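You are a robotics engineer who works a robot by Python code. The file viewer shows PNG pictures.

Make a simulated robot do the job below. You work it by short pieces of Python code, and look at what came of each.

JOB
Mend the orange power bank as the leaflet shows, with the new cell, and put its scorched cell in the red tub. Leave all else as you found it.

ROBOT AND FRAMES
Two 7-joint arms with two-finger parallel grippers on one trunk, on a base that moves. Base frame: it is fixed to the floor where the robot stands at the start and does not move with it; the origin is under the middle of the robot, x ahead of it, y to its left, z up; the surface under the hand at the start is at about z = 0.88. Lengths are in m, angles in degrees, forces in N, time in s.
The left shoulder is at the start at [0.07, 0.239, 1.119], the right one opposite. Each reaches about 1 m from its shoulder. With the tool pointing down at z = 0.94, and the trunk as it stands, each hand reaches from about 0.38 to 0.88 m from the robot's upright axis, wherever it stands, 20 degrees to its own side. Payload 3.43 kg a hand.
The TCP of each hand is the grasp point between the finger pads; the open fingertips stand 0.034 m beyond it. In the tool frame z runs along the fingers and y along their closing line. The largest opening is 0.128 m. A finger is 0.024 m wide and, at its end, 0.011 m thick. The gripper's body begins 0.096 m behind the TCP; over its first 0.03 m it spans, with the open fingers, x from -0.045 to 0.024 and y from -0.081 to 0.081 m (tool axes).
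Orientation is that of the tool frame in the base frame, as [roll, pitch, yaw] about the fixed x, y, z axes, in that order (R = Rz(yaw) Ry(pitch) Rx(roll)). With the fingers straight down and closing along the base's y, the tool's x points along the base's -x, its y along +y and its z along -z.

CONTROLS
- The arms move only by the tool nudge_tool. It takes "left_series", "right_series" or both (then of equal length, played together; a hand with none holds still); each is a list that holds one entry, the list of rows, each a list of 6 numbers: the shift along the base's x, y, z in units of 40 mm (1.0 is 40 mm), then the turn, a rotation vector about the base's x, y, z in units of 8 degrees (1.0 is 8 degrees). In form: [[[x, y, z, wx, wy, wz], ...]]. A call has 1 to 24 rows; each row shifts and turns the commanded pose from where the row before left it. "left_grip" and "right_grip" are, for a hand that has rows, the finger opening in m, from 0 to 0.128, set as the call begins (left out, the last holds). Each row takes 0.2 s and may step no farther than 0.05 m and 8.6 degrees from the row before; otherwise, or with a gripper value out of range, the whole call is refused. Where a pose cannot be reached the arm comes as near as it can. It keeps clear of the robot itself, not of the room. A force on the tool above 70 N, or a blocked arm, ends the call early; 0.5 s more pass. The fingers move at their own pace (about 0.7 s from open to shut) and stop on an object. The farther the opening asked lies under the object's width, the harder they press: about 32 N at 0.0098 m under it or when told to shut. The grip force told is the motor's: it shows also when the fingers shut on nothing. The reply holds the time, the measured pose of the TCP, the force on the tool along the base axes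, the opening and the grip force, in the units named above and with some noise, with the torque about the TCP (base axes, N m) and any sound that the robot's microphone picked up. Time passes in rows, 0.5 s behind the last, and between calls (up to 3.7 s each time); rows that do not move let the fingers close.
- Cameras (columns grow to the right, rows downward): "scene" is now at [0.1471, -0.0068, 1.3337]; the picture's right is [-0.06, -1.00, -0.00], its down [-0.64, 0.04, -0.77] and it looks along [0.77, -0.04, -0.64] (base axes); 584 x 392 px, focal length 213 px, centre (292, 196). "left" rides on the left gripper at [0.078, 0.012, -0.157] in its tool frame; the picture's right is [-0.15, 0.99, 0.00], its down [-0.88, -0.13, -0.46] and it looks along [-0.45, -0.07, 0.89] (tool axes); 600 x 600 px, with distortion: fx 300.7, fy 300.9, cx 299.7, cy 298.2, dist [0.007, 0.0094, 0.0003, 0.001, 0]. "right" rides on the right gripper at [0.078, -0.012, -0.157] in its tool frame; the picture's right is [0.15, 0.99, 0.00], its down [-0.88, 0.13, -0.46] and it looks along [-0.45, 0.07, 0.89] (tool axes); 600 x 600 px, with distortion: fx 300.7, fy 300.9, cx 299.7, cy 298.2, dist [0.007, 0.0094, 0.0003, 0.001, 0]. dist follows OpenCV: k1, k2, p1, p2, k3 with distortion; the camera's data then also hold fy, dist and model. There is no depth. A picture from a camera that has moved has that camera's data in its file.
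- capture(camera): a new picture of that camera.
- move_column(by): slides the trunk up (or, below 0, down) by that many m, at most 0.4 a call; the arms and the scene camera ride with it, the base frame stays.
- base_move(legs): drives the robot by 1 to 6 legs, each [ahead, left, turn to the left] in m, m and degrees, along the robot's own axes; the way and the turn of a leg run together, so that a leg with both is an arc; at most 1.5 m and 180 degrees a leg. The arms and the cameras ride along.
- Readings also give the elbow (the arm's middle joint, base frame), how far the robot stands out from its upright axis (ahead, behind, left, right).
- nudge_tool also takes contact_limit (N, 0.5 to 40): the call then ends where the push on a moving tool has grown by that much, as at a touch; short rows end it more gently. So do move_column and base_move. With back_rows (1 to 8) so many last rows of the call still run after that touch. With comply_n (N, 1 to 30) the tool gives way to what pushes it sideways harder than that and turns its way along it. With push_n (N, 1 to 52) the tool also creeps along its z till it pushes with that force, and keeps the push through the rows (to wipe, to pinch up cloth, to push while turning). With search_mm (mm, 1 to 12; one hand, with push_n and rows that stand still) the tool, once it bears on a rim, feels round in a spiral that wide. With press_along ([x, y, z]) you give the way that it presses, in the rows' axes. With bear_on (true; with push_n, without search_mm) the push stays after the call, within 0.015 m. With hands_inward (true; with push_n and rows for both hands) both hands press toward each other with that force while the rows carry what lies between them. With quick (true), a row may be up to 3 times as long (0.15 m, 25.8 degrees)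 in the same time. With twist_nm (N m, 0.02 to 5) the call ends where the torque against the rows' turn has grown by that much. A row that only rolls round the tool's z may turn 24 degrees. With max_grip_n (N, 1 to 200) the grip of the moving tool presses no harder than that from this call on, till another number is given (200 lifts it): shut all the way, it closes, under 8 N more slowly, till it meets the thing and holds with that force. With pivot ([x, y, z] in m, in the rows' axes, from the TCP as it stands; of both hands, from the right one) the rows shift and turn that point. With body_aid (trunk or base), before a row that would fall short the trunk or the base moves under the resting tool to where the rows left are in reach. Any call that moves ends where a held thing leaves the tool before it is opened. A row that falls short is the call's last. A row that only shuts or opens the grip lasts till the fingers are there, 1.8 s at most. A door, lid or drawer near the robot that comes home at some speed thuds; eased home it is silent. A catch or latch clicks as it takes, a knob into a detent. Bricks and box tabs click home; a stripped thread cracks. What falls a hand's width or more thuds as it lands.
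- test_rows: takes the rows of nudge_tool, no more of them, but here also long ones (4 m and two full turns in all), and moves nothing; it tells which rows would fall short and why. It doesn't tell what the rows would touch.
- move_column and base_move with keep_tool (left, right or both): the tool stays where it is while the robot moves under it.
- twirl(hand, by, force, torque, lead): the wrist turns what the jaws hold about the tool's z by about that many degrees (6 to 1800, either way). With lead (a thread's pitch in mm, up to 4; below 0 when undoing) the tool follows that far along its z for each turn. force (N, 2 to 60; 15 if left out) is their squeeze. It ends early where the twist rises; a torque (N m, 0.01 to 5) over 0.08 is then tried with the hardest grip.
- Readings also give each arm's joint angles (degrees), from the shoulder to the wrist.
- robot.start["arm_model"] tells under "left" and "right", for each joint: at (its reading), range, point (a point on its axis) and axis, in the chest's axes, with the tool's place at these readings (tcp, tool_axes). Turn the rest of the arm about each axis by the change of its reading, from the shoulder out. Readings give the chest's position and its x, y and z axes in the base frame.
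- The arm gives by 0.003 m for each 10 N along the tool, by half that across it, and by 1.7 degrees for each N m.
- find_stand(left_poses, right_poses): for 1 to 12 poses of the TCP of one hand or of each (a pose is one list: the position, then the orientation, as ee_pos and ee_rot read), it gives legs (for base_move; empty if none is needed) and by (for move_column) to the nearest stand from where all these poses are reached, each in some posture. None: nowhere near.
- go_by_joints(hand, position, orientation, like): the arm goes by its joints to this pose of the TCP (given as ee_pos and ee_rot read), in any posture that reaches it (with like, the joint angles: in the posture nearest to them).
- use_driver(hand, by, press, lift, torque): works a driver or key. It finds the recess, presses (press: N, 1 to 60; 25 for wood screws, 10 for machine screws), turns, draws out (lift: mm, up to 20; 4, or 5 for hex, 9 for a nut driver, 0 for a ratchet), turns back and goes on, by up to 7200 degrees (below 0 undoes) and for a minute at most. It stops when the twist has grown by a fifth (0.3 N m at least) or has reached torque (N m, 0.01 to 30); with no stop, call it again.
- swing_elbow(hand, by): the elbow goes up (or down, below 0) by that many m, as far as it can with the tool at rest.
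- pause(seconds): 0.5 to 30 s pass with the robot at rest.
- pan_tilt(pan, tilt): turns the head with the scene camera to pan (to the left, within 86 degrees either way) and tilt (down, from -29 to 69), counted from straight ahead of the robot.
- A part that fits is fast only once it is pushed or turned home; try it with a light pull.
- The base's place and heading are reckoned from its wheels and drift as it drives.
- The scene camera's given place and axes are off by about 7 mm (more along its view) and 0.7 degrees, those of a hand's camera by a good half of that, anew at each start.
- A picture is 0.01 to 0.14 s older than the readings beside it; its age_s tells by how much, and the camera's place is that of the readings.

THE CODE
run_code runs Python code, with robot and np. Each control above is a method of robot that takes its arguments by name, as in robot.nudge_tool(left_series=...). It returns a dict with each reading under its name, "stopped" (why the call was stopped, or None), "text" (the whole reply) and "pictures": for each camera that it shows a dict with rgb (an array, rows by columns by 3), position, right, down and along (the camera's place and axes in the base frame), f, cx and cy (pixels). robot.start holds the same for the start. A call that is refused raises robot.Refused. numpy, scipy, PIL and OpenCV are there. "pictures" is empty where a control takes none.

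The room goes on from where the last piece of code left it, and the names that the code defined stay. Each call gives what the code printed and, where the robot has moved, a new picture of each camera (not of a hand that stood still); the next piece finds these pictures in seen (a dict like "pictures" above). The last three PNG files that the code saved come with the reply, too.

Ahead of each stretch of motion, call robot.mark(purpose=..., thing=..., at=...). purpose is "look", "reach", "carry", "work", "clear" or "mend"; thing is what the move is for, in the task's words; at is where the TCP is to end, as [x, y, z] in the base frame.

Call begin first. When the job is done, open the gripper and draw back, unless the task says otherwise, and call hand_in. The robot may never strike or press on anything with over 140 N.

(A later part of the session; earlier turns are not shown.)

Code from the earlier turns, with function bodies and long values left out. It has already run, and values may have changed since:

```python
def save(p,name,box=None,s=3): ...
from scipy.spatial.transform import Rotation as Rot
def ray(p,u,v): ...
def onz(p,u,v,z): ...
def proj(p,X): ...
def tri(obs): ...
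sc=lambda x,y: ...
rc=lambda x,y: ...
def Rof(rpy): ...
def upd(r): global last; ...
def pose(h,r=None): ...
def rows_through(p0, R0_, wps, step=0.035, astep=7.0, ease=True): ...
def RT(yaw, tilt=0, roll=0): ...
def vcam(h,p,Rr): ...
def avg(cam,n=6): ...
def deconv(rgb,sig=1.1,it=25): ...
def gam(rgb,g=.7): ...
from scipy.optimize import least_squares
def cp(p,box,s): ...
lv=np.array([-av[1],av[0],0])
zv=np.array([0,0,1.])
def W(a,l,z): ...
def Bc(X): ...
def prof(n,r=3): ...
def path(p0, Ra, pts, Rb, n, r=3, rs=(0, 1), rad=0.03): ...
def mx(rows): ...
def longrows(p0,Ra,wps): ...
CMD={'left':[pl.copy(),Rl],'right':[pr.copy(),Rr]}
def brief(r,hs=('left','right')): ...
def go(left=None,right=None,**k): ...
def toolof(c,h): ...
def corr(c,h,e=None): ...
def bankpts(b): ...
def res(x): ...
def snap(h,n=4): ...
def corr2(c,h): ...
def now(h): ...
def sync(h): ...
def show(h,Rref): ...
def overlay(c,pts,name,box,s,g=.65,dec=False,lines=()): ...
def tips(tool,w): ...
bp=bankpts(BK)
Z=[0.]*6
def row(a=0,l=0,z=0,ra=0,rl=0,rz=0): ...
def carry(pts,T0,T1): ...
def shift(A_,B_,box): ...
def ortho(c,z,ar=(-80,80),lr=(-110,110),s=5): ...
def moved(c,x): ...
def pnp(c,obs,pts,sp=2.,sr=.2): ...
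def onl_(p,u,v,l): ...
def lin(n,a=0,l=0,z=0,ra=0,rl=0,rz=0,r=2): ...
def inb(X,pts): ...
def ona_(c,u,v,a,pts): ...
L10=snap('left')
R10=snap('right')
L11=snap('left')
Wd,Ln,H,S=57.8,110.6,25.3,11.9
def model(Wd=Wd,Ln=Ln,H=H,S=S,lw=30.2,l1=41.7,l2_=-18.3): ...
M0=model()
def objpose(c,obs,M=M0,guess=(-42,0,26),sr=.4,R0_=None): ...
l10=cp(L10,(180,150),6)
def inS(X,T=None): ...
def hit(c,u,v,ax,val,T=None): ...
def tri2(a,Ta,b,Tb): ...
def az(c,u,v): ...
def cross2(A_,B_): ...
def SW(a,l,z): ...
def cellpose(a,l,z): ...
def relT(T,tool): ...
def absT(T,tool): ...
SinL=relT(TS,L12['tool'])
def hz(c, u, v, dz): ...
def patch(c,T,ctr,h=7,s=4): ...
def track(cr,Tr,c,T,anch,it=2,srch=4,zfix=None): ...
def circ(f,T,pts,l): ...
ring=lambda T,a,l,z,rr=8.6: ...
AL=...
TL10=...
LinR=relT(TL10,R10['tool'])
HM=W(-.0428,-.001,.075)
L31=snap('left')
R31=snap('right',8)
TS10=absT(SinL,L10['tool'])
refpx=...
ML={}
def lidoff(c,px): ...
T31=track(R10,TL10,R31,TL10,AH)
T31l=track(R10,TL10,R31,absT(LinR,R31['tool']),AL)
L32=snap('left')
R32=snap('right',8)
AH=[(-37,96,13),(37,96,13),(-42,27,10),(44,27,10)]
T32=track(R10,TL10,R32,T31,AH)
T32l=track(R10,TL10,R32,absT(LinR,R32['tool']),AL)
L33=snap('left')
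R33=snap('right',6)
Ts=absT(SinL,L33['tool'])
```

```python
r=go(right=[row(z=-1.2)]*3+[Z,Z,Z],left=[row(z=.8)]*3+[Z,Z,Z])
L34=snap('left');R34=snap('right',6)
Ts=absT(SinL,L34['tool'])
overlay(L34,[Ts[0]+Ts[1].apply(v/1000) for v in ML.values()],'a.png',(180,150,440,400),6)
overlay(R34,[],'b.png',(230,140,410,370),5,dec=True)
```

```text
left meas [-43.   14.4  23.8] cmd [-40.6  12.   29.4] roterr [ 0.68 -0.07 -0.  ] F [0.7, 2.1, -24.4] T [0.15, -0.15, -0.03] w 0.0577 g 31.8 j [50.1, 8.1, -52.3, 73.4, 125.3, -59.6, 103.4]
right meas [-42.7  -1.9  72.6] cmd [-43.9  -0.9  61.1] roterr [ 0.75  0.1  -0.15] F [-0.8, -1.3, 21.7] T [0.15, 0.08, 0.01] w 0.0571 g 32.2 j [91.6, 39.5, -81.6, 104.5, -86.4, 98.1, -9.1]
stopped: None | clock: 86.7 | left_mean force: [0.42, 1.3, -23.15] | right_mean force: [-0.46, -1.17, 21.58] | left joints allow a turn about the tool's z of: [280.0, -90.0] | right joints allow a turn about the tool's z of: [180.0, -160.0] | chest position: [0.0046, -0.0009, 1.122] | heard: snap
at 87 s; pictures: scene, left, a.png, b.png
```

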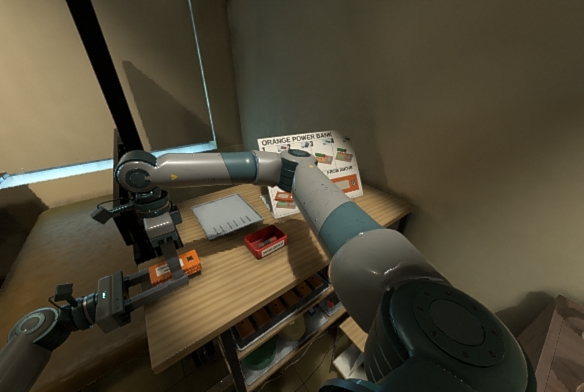

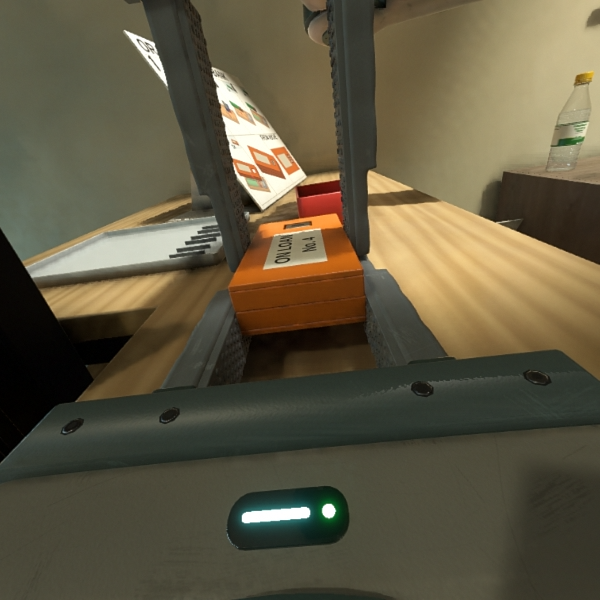

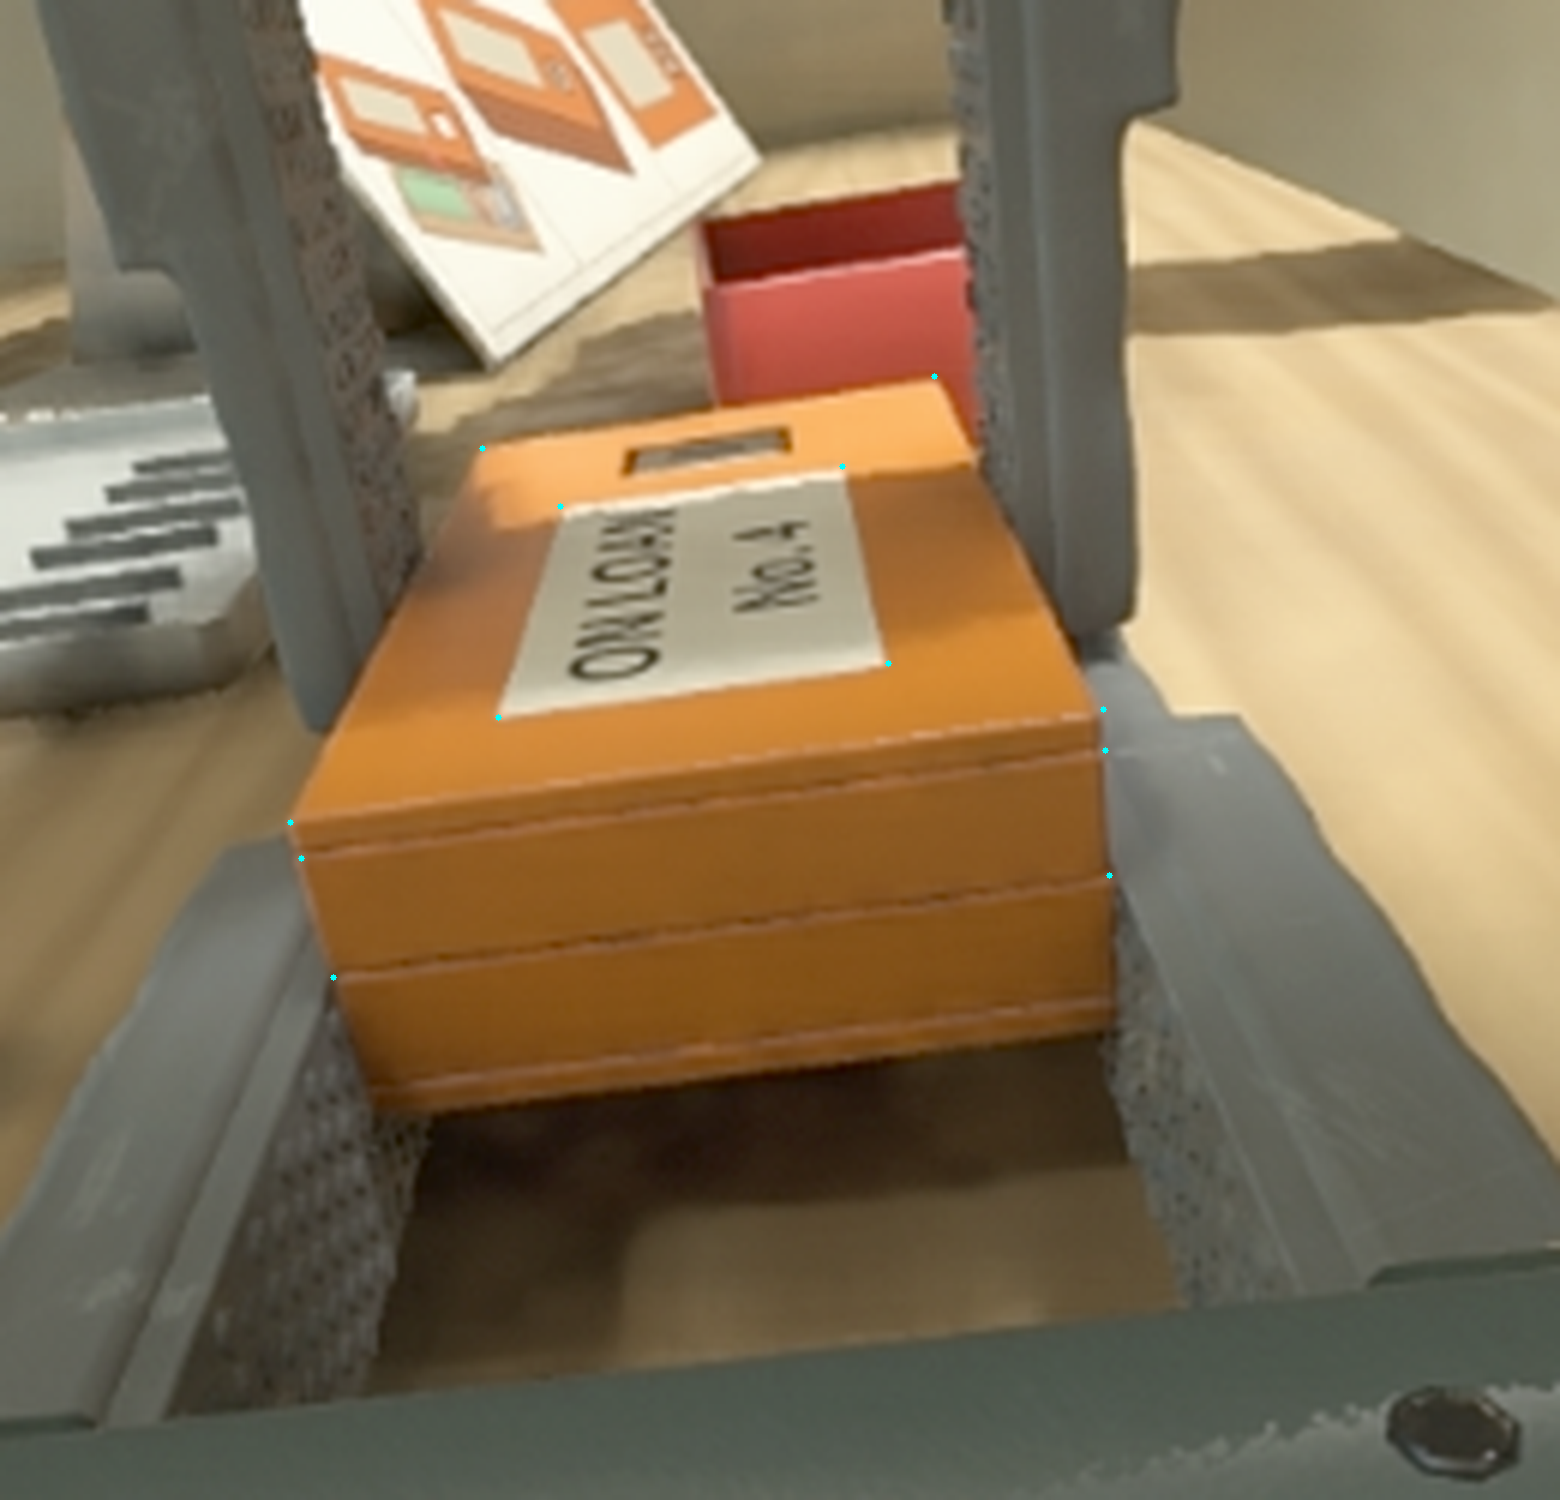

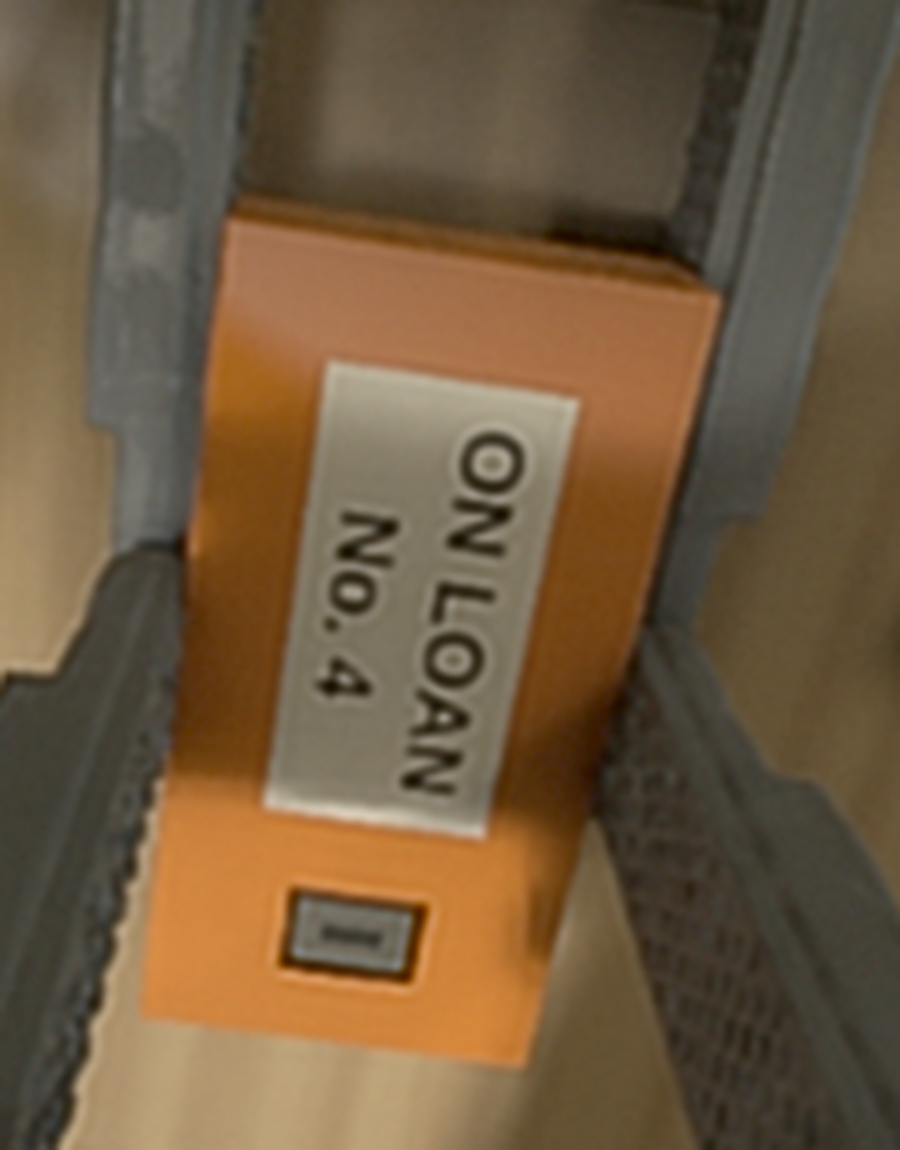

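```python
r=go(right=[row(z=4),row(z=4.5),row(z=3.8),row(z=2.3),Z,Z,Z],left=[row(z=-.8)]*3+[Z]*4)
L35=snap('left')
Ts=absT(SinL,L35['tool'])
overlay(L35,[Ts[0]+Ts[1].apply(v/1000) for v in ML.values()],'a.png',(200,190,400,350),7)
```

```text
left meas [-44.1  12.8  26.9] cmd [-40.6  12.   27. ] roterr [0.23 0.02 0.1 ] F [-2.6, 1.5, 0.2] T [-0.04, -0.05, 0.02] w 0.0575 g 31.8 j [50.0, 8.0, -52.1, 73.6, 125.6, -59.6, 103.4]
right meas [-43.4  -2.7  76.3] cmd [-43.9  -0.9  75.7] roterr [ 0.25  0.14 -0.15] F [2.7, -0.8, -2.0] T [-0.01, -0.04, -0.05] w 0.0571 g 31.9 j [91.9, 39.4, -81.6, 104.5, -86.2, 98.7, -8.8]
stopped: None | clock: 88.2 | left_mean force: [-1.58, 0.54, -1.21] | right_mean force: [1.82, -0.38, -0.46] | left joints allow a turn about the tool's z of: [280.0, -90.0] | right joints allow a turn about the tool's z of: [180.0, -160.0] | chest position: [0.0047, -0.001, 1.122]
at 88 s; pictures: scene, right, left, a.png
```

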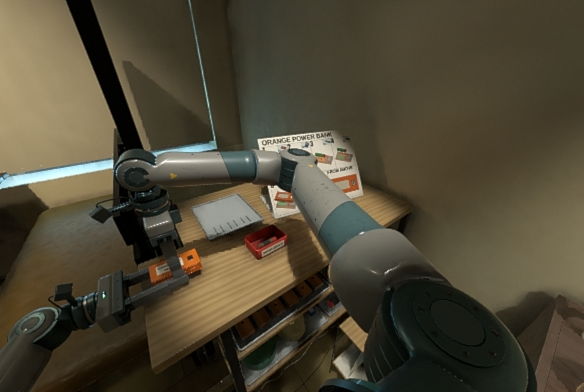

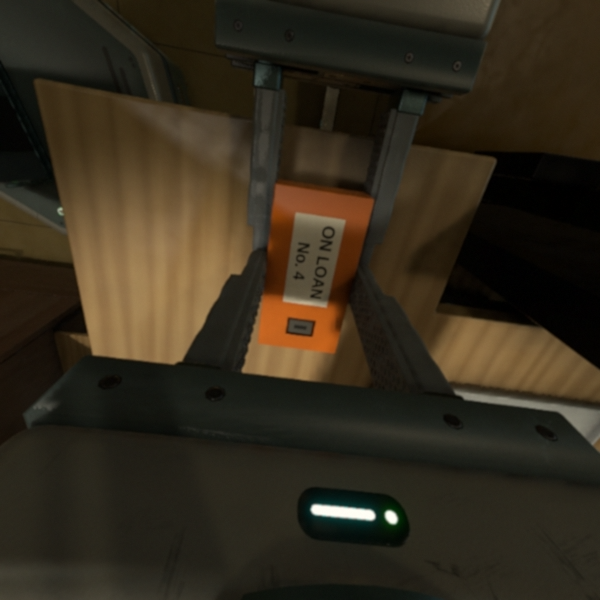

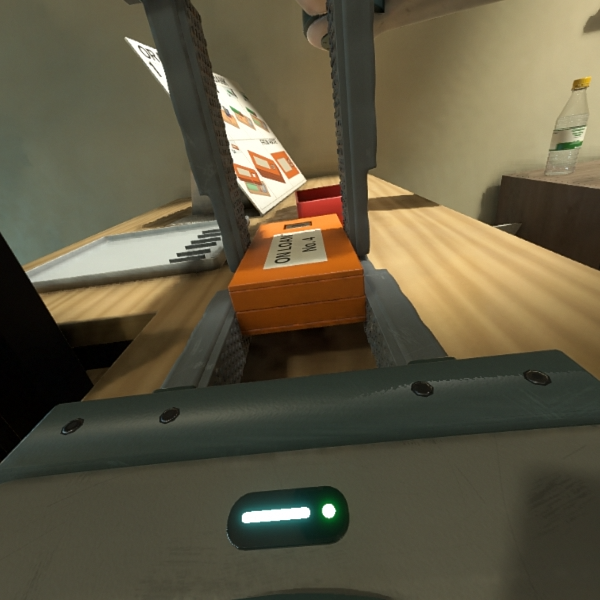

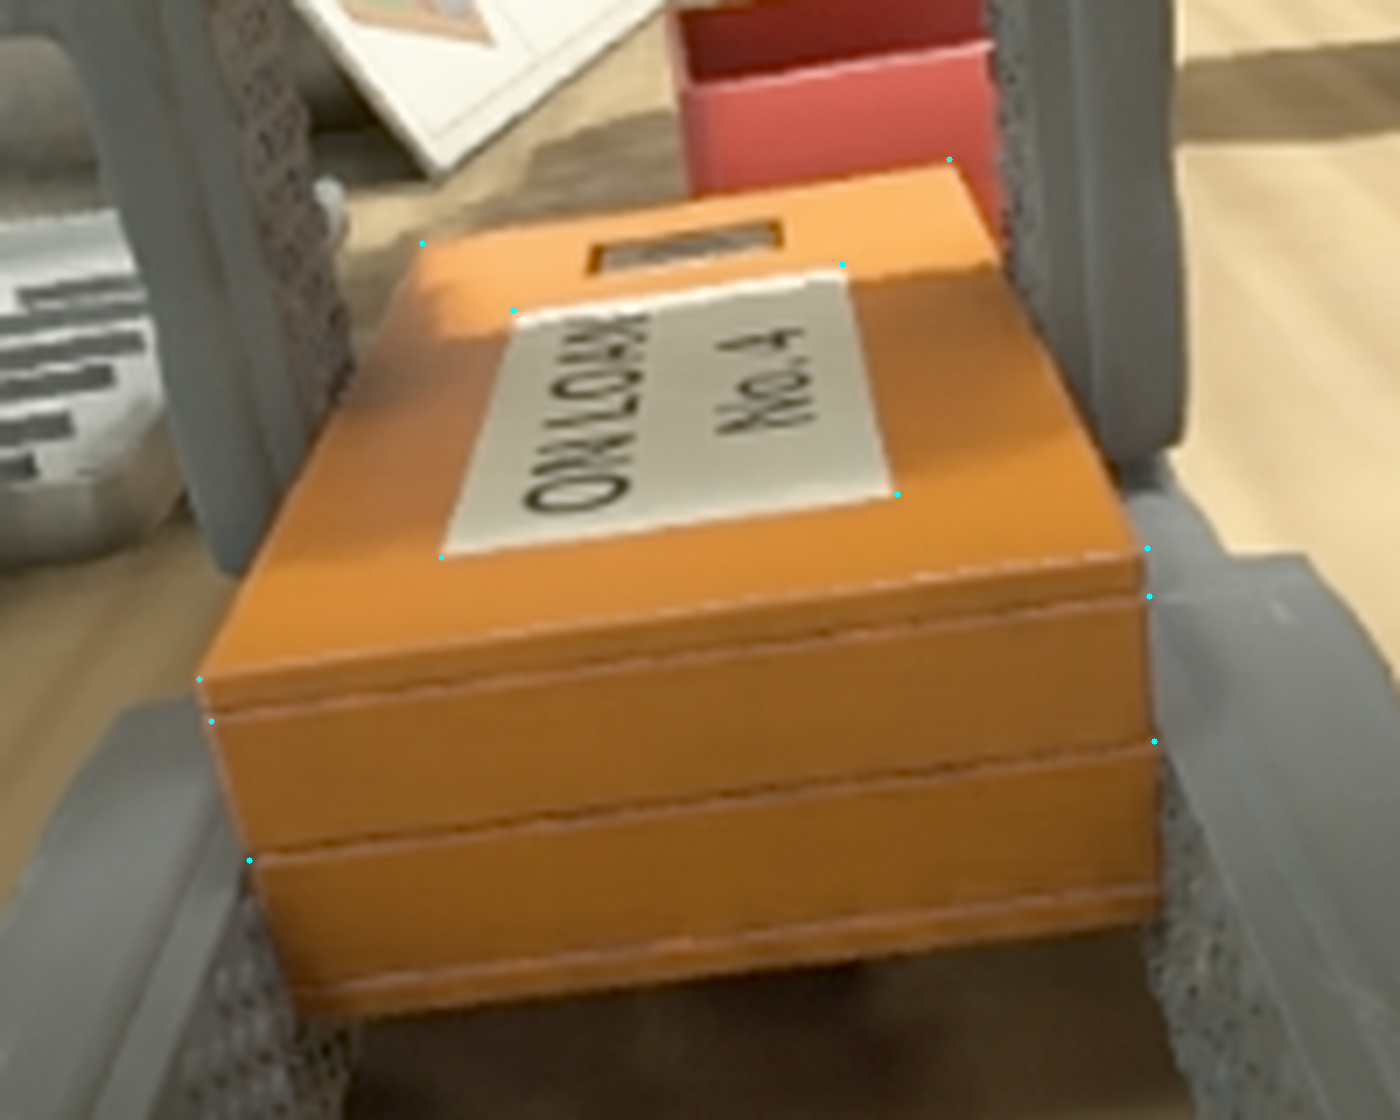

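```python
r=go(right=[row(z=1.3,a=.6),Z,Z,Z,Z])
ok='pop' not in r['text'] and r['right_mean force'][2]<-2
print('holds',ok)
if ok:
    pL,RqL=CMD['left'];LEND=W(-.05,.19,.06)
    robot.mark(purpose="clear", thing="orange power bank's lower shell", at=LEND.round(4).tolist())
    r=go(left=[Z],left_grip=0.08)
    r=go(left=path(pL,RqL,[pL+lv*.10-zv*.002,LEND],None,10,r=3,rad=.02))
L36=snap('left');R36=snap('right')
overlay(L36,[],'a.png',(210,170,400,320),7)
```

```text
left meas [-42.7  12.3  28. ] cmd [-40.6  12.   27. ] roterr [0.17 0.11 0.1 ] F [-1.4, -0.1, 4.2] T [-0.01, 0.0, -0.03] w 0.0575 g 32.1 j [50.0, 8.0, -52.1, 73.6, 125.6, -59.6, 103.5]
right meas [-43.   -2.4  76.5] cmd [-43.3  -0.9  77. ] roterr [ 0.27  0.24 -0.15] F [0.0, -0.1, -6.4] T [0.0, 0.0, -0.01] w 0.0571 g 32.0 j [92.0, 39.3, -81.6, 104.2, -86.1, 98.8, -9.0]
stopped: None | clock: 89.3 | left_mean force: [-0.9, 0.24, 3.98] | right_mean force: [1.15, 0.06, -5.74] | right joints allow a turn about the tool's z of: [180.0, -160.0] | chest position: [0.0046, -0.0009, 1.122]
holds True
left meas [-42.3  12.8  28.4] cmd [-40.6  12.   27. ] roterr [0.26 0.27 0.1 ] F [-0.5, 0.9, 0.2] T [-0.01, 0.02, -0.01] w 0.0795 g 0.1 j [50.1, 8.0, -52.1, 73.6, 125.6, -59.6, 103.7]
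right meas [-42.6  -3.   77.2] cmd [-43.3  -0.9  77. ] roterr [ 0.27  0.24 -0.15] F [-0.2, 0.7, -1.2] T [-0.02, 0.02, 0.02] w 0.0571 g 31.6 j [92.1, 39.3, -81.5, 104.2, -85.9, 98.9, -9.0]
stopped: None | clock: 90.8 | left_mean force: [-0.15, -0.19, 0.65] | right_mean force: [0.24, 0.5, -2.57] | left joints allow a turn about the tool's z of: [280.0, -90.0] | chest position: [0.0046, -0.0009, 1.122]
left meas [-51.9 191.5  58.3] cmd [-50. 190.  60.] roterr [0.2  0.25 0.3 ] F [-0.4, -0.5, 1.0] T [0.02, -0.01, 0.03] w 0.0795 g 0.1 j [51.3, 22.4, -45.0, 74.7, 133.8, -72.8, 103.2]
right meas [-43.3  -2.3  77.9] cmd [-43.3  -0.9  77. ] roterr [ 0.18  0.26 -0.15] F [0.2, 0.5, -1.0] T [0.02, -0.02, 0.01] w 0.0571 g 32.0 j [92.1, 39.3, -81.6, 104.2, -86.0, 98.9, -9.0]
stopped: None | clock: 93.8 | left joints allow a turn about the tool's z of: [280.0, -80.0] | chest position: [0.0044, -0.0008, 1.1215]
at 94 s; pictures: scene, left, a.png
```

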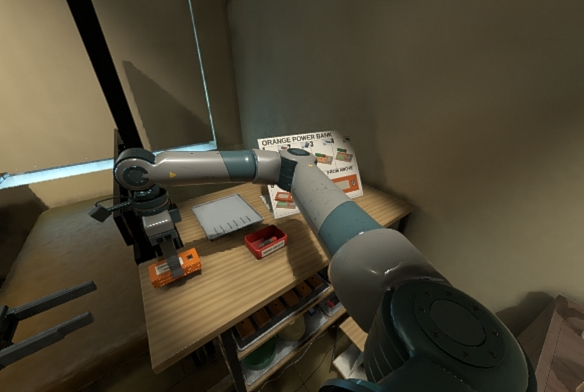

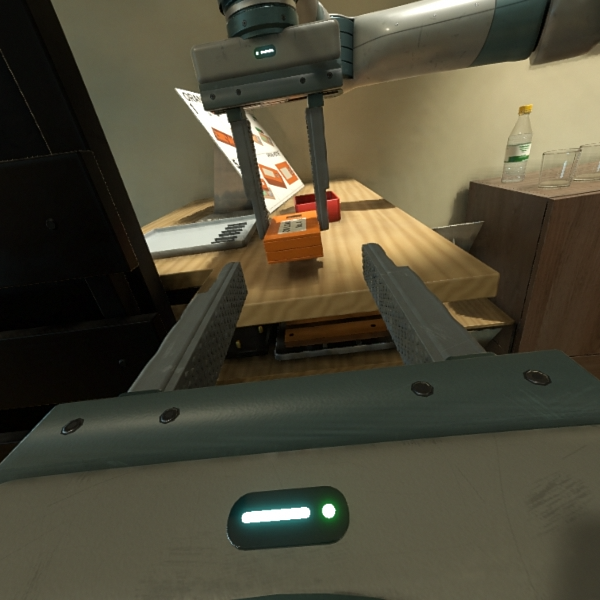

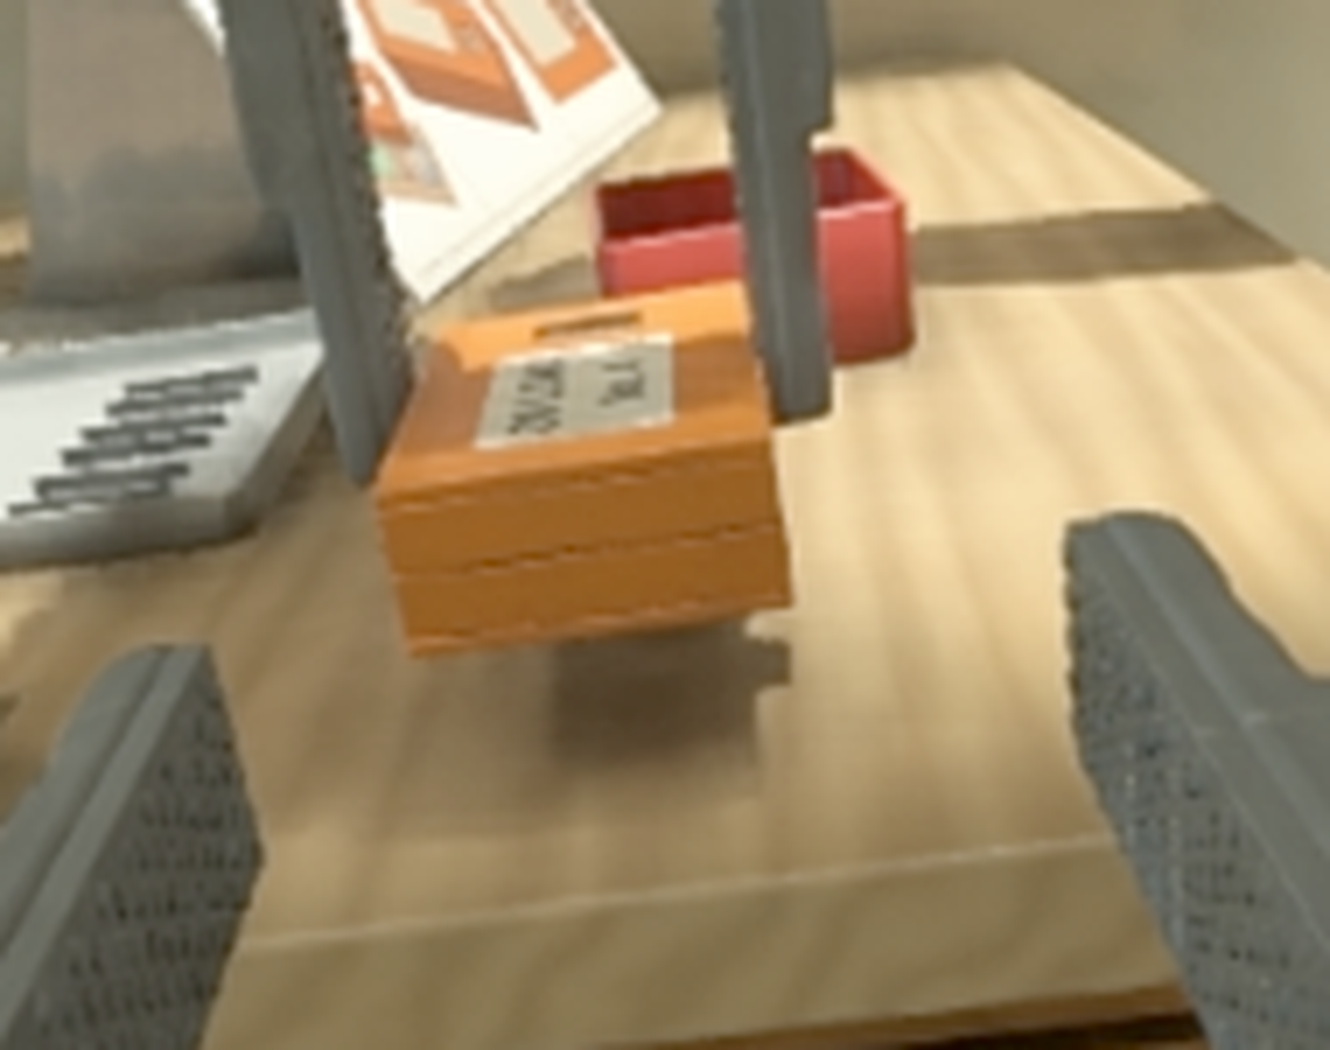

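```python
p,Rq=CMD['right'];PL=W(.004,-.001,.050)
robot.mark(purpose="carry", thing="orange power bank", at=PL.round(4).tolist())
r=go(right=path(p,Rq,[PL+zv*.024,PL+zv*.004],None,7,r=2,rad=.012))
r=go(right=[row(z=-1.8),row(z=-1.5),row(z=-1.3),row(z=-1.2),row(z=-1),Z,Z],contact_limit=3)
L37=snap('left')
overlay(L37,list(bp.values()),'a.png',(190,190,340,310),9)
```

```text
left meas [-52.1 191.   58.1] cmd [-50. 190.  60.] roterr [0.21 0.25 0.1 ] F [-0.1, 0.2, 0.5] T [-0.02, 0.0, 0.04] w 0.0795 g 0.0 j [51.3, 22.4, -45.0, 74.8, 133.8, -72.8, 103.2]
right meas [ 4.7 -1.5 55.6] cmd [ 4. -1. 54.] roterr [ 0.18  0.26 -0.15] F [-0.1, -1.0, -1.1] T [-0.01, -0.01, -0.03] w 0.0571 g 32.1 j [90.2, 37.5, -82.4, 95.0, -89.1, 97.5, -16.7]
stopped: None | clock: 95.9 | right joints allow a turn about the tool's z of: [190.0, -150.0] | chest position: [0.0045, -0.0008, 1.1215]
left meas [-52.1 191.   58. ] cmd [-50. 190.  60.] roterr [0.2  0.25 0.4 ] F [0.3, 0.4, -0.1] T [0.0, 0.01, 0.04] w 0.0795 g 0.1 j [51.3, 22.4, -45.0, 74.8, 133.8, -72.8, 103.2]
right meas [ 4.4 -0.7 50.4] cmd [ 4.  -1.  47.2] roterr [ 0.15  0.17 -0.05] F [0.1, 0.3, 1.1] T [-0.05, -0.09, -0.03] w 0.0571 g 32.1 j [89.8, 37.5, -82.6, 95.2, -89.5, 97.1, -16.6]
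stopped: stopped in row 6 (right hand): the force on the tool changed by as much as was asked; the commanded pose now lies on the row's line, as far along as the tool got | clock: 97.5 | right joints allow a turn about the tool's z of: [190.0, -150.0] | chest position: [0.0044, -0.0007, 1.1215] | stopped in row 6 (right hand): the force on the tool changed by as much as was asked; the commanded pose now lies on the row's line, as far along as the tool got
at 98 s; pictures: scene, right, a.png
```

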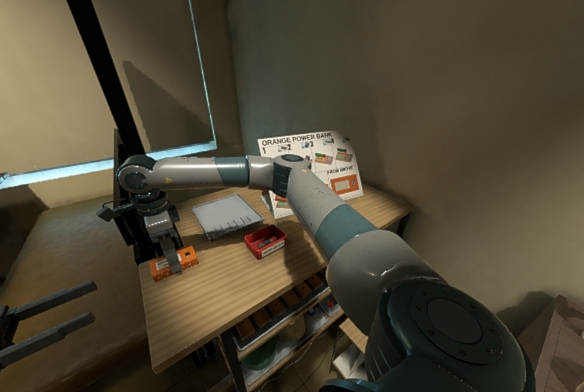

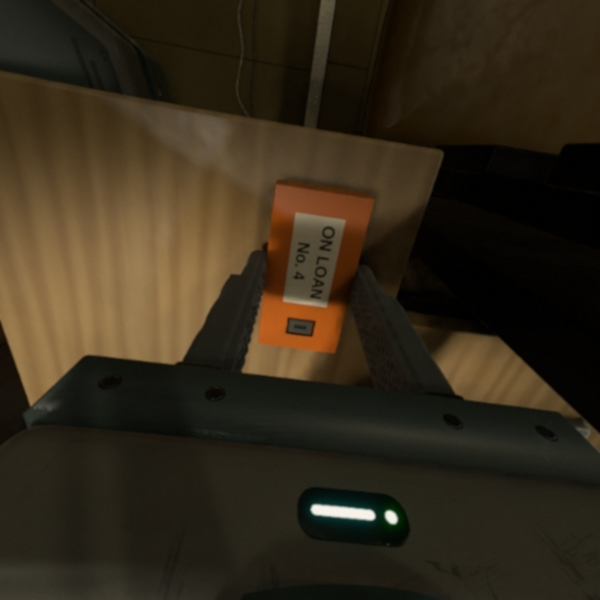

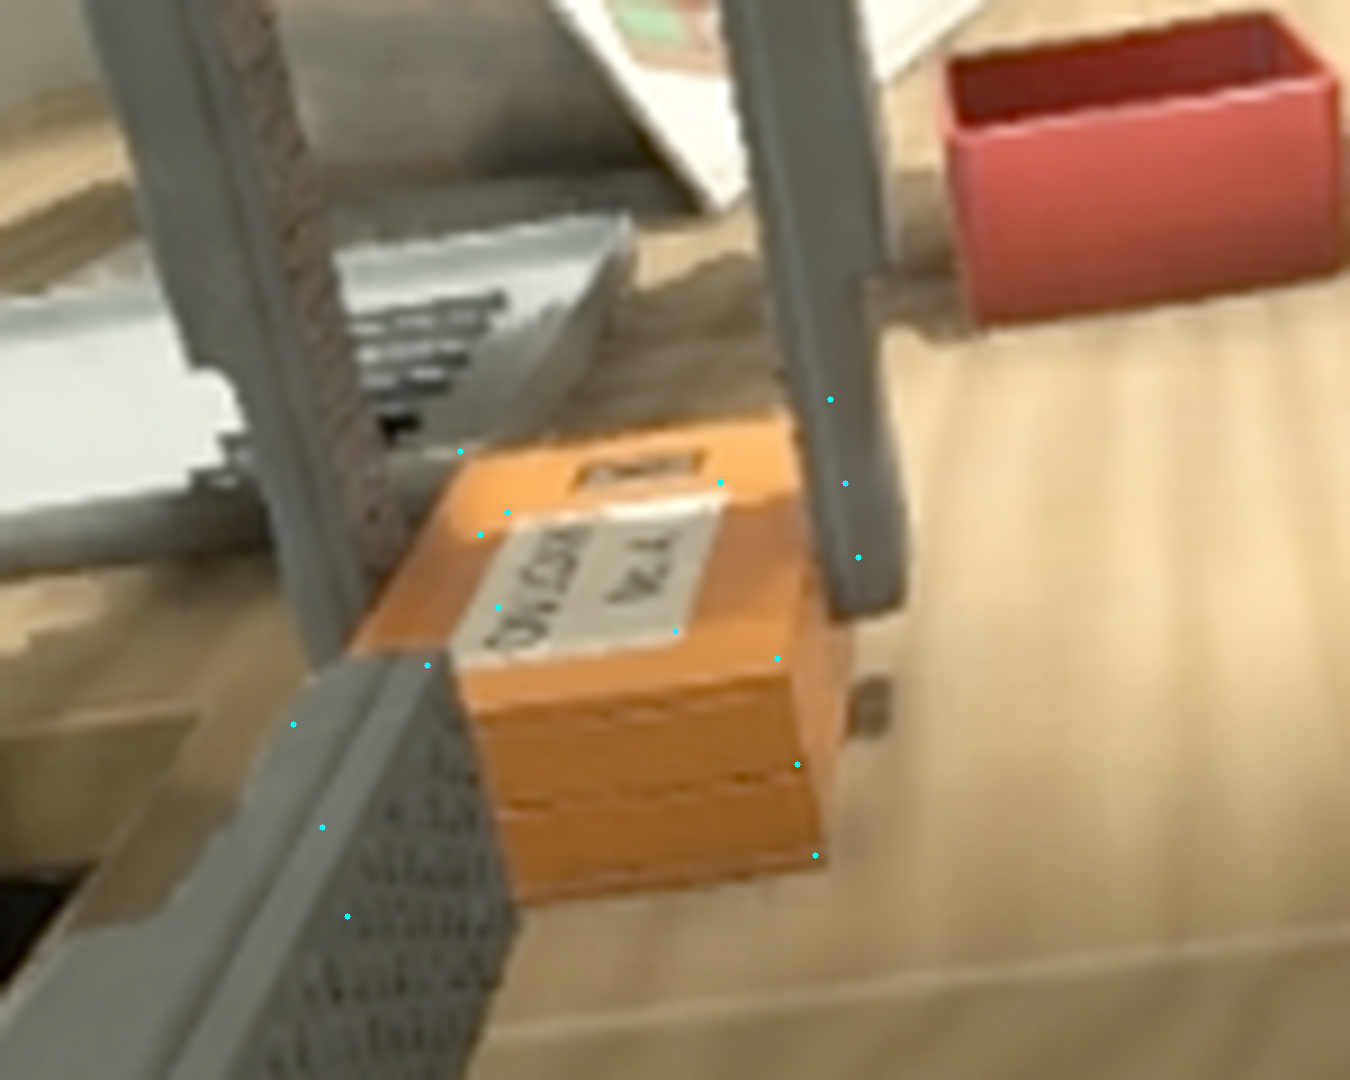

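```python
CMD['right'][0]=W(.004,-.001,.0495);p,Rq=CMD['right'];REND=W(-.07,-.11,.19)
robot.mark(purpose="clear", thing="orange power bank", at=REND.round(4).tolist())
r=go(right=[Z],right_grip=0.085)
r=go(right=path(p,Rq,[p+zv*.05,REND],None,9,r=3,rad=.025))
Sf=avg('scene');Rf=snap('right');Lf=snap('left')
save(Sf,'a.png',(130,120,400,300),6)
overlay(Rf,[],'b.png',(150,40,500,400),4,dec=True)
```

```text
left meas [-52.3 190.9  58.2] cmd [-50. 190.  60.] roterr [0.2  0.25 0.1 ] F [0.2, 0.0, 0.2] T [0.02, -0.01, -0.04] w 0.0795 g 0.1 j [51.3, 22.4, -45.0, 74.8, 133.8, -72.8, 103.2]
right meas [ 4.2 -1.  50.2] cmd [ 4.  -1.  49.5] roterr [ 0.08  0.29 -0.25] F [-0.3, -0.1, -0.1] T [-0.02, -0.01, -0.03] w 0.0852 g 0.1 j [89.8, 37.5, -82.6, 95.2, -89.5, 97.1, -16.7]
stopped: None | clock: 98.1 | left_mean force: [-0.23, 0.11, 0.01] | right_mean force: [0.51, 0.12, 0.08] | right joints allow a turn about the tool's z of: [190.0, -150.0] | chest position: [0.0043, -0.0008, 1.1215]
left meas [-53.7 191.8  59.8] cmd [-50. 190.  60.] roterr [ 0.22  0.26 -0.  ] F [0.5, 0.6, -0.8] T [-0.02, 0.0, 0.03] w 0.0795 g 0.0 j [51.4, 22.3, -45.0, 74.7, 133.8, -72.8, 103.2]
right meas [ -70.2 -111.6  191.1] cmd [ -70. -110.  190.] roterr [ 0.25  0.14 -0.05] F [-0.1, -0.9, 1.0] T [0.02, -0.02, -0.01] w 0.0852 g 0.0 j [107.7, 52.2, -84.4, 108.7, -73.0, 104.5, -15.1]
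stopped: None | clock: 100.4 | right joints allow a turn about the tool's z of: [190.0, -160.0] | chest position: [0.0041, -0.0016, 1.1217]
at 100 s; pictures: scene, right, a.png, b.png
```

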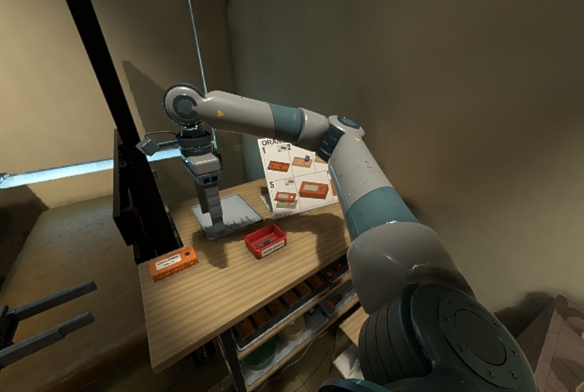

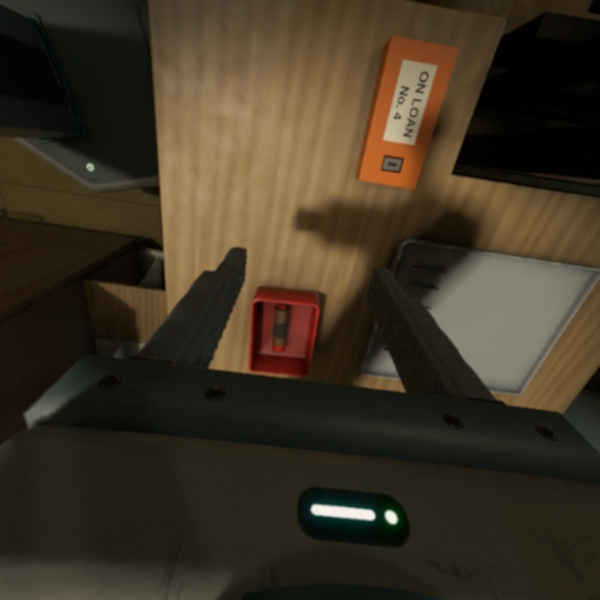

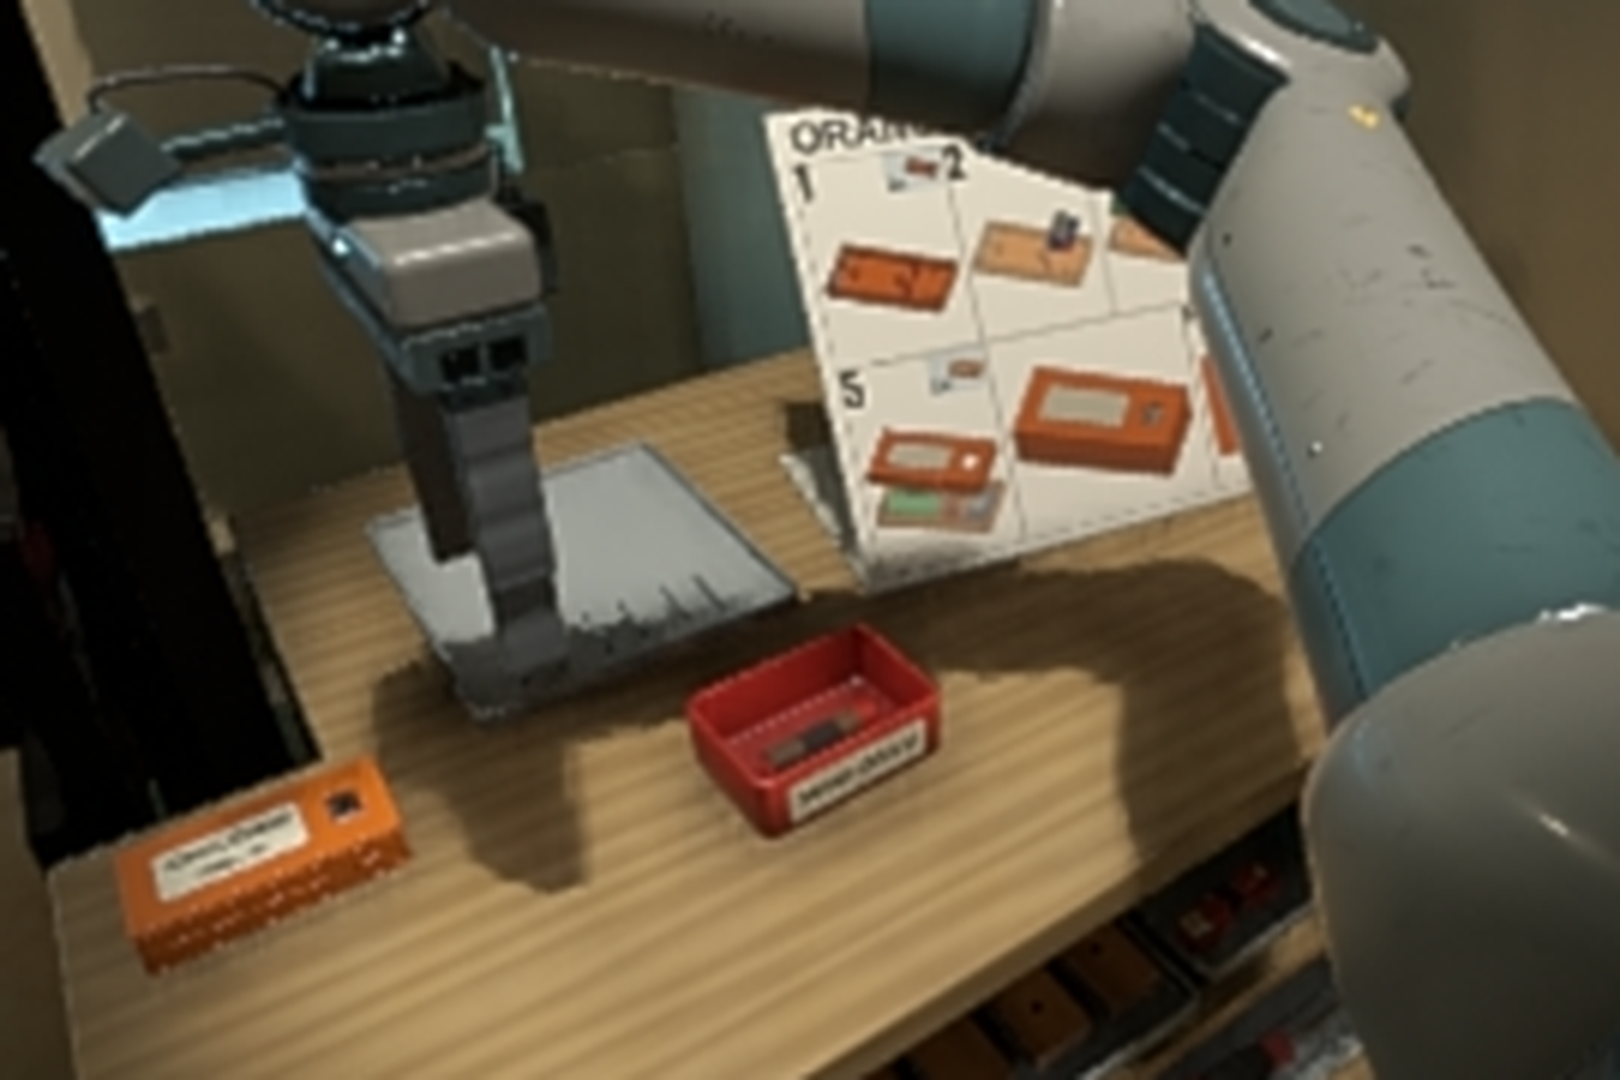

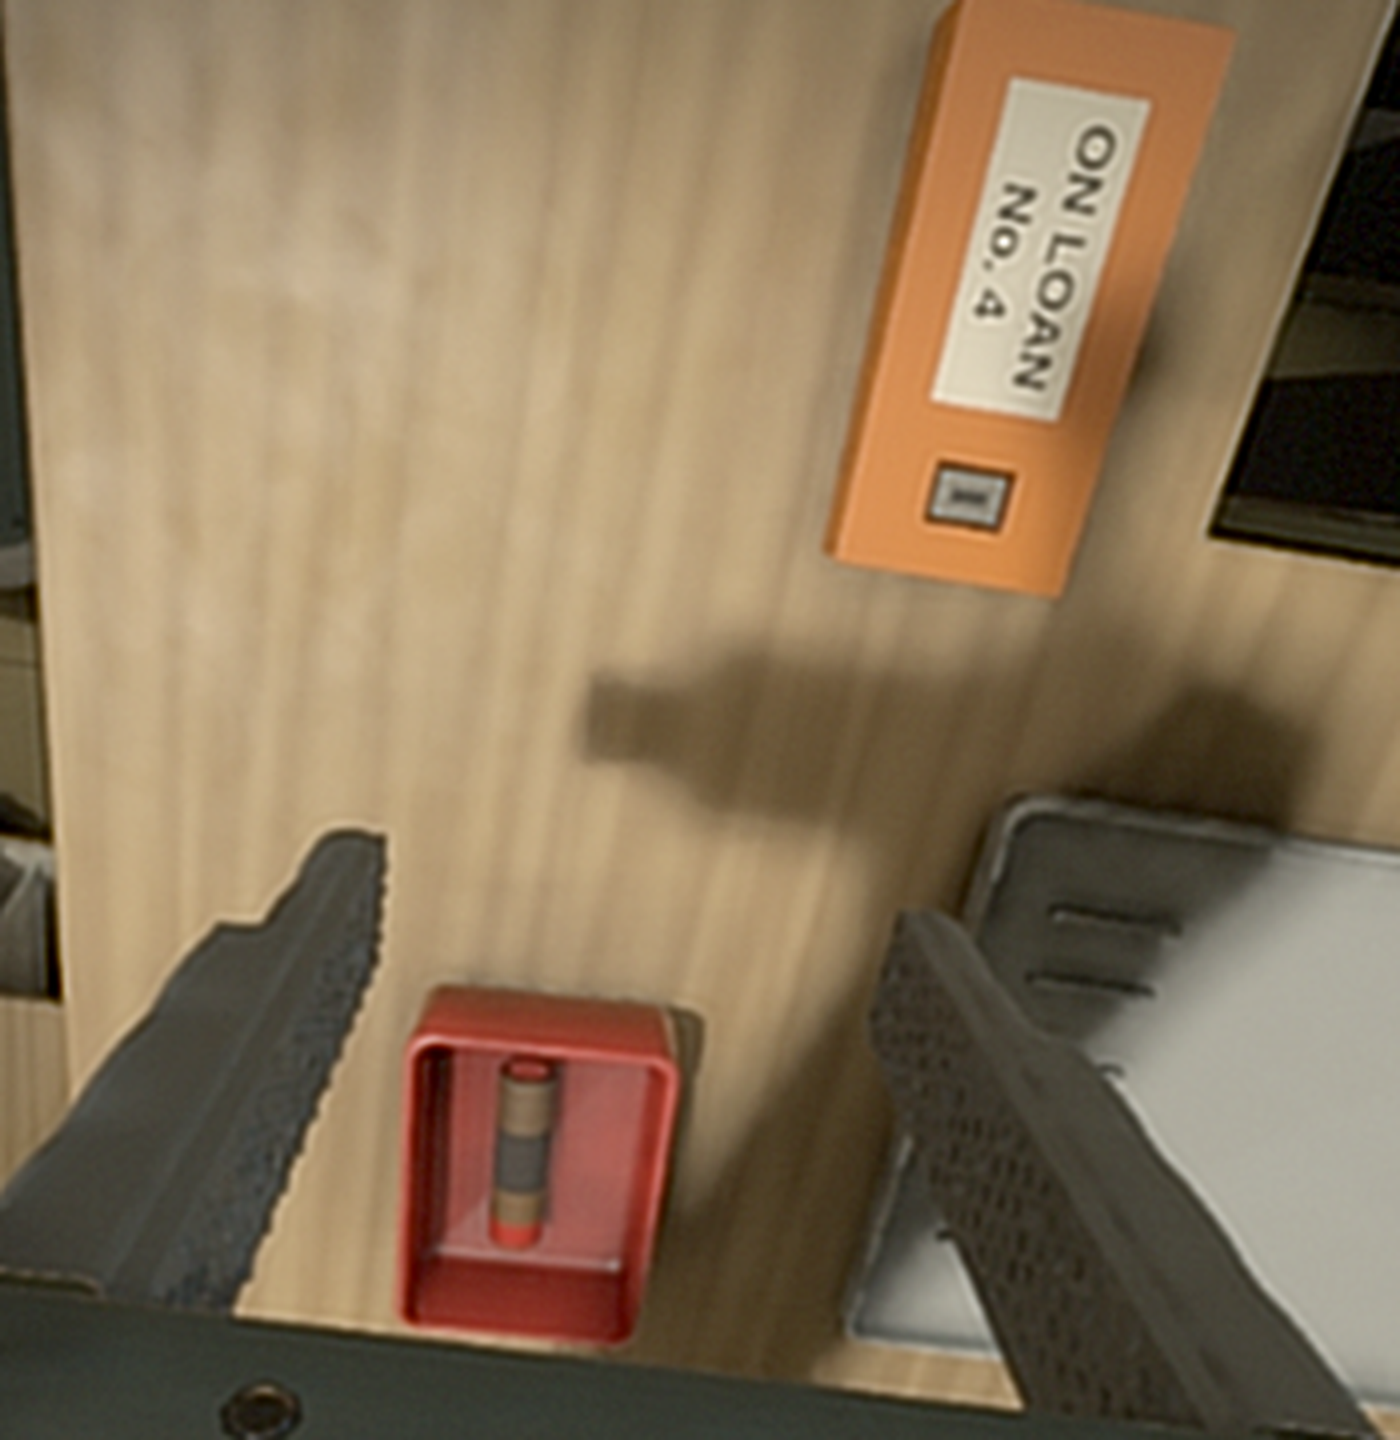

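Request:
hand_in()

```text
Handed in.
```

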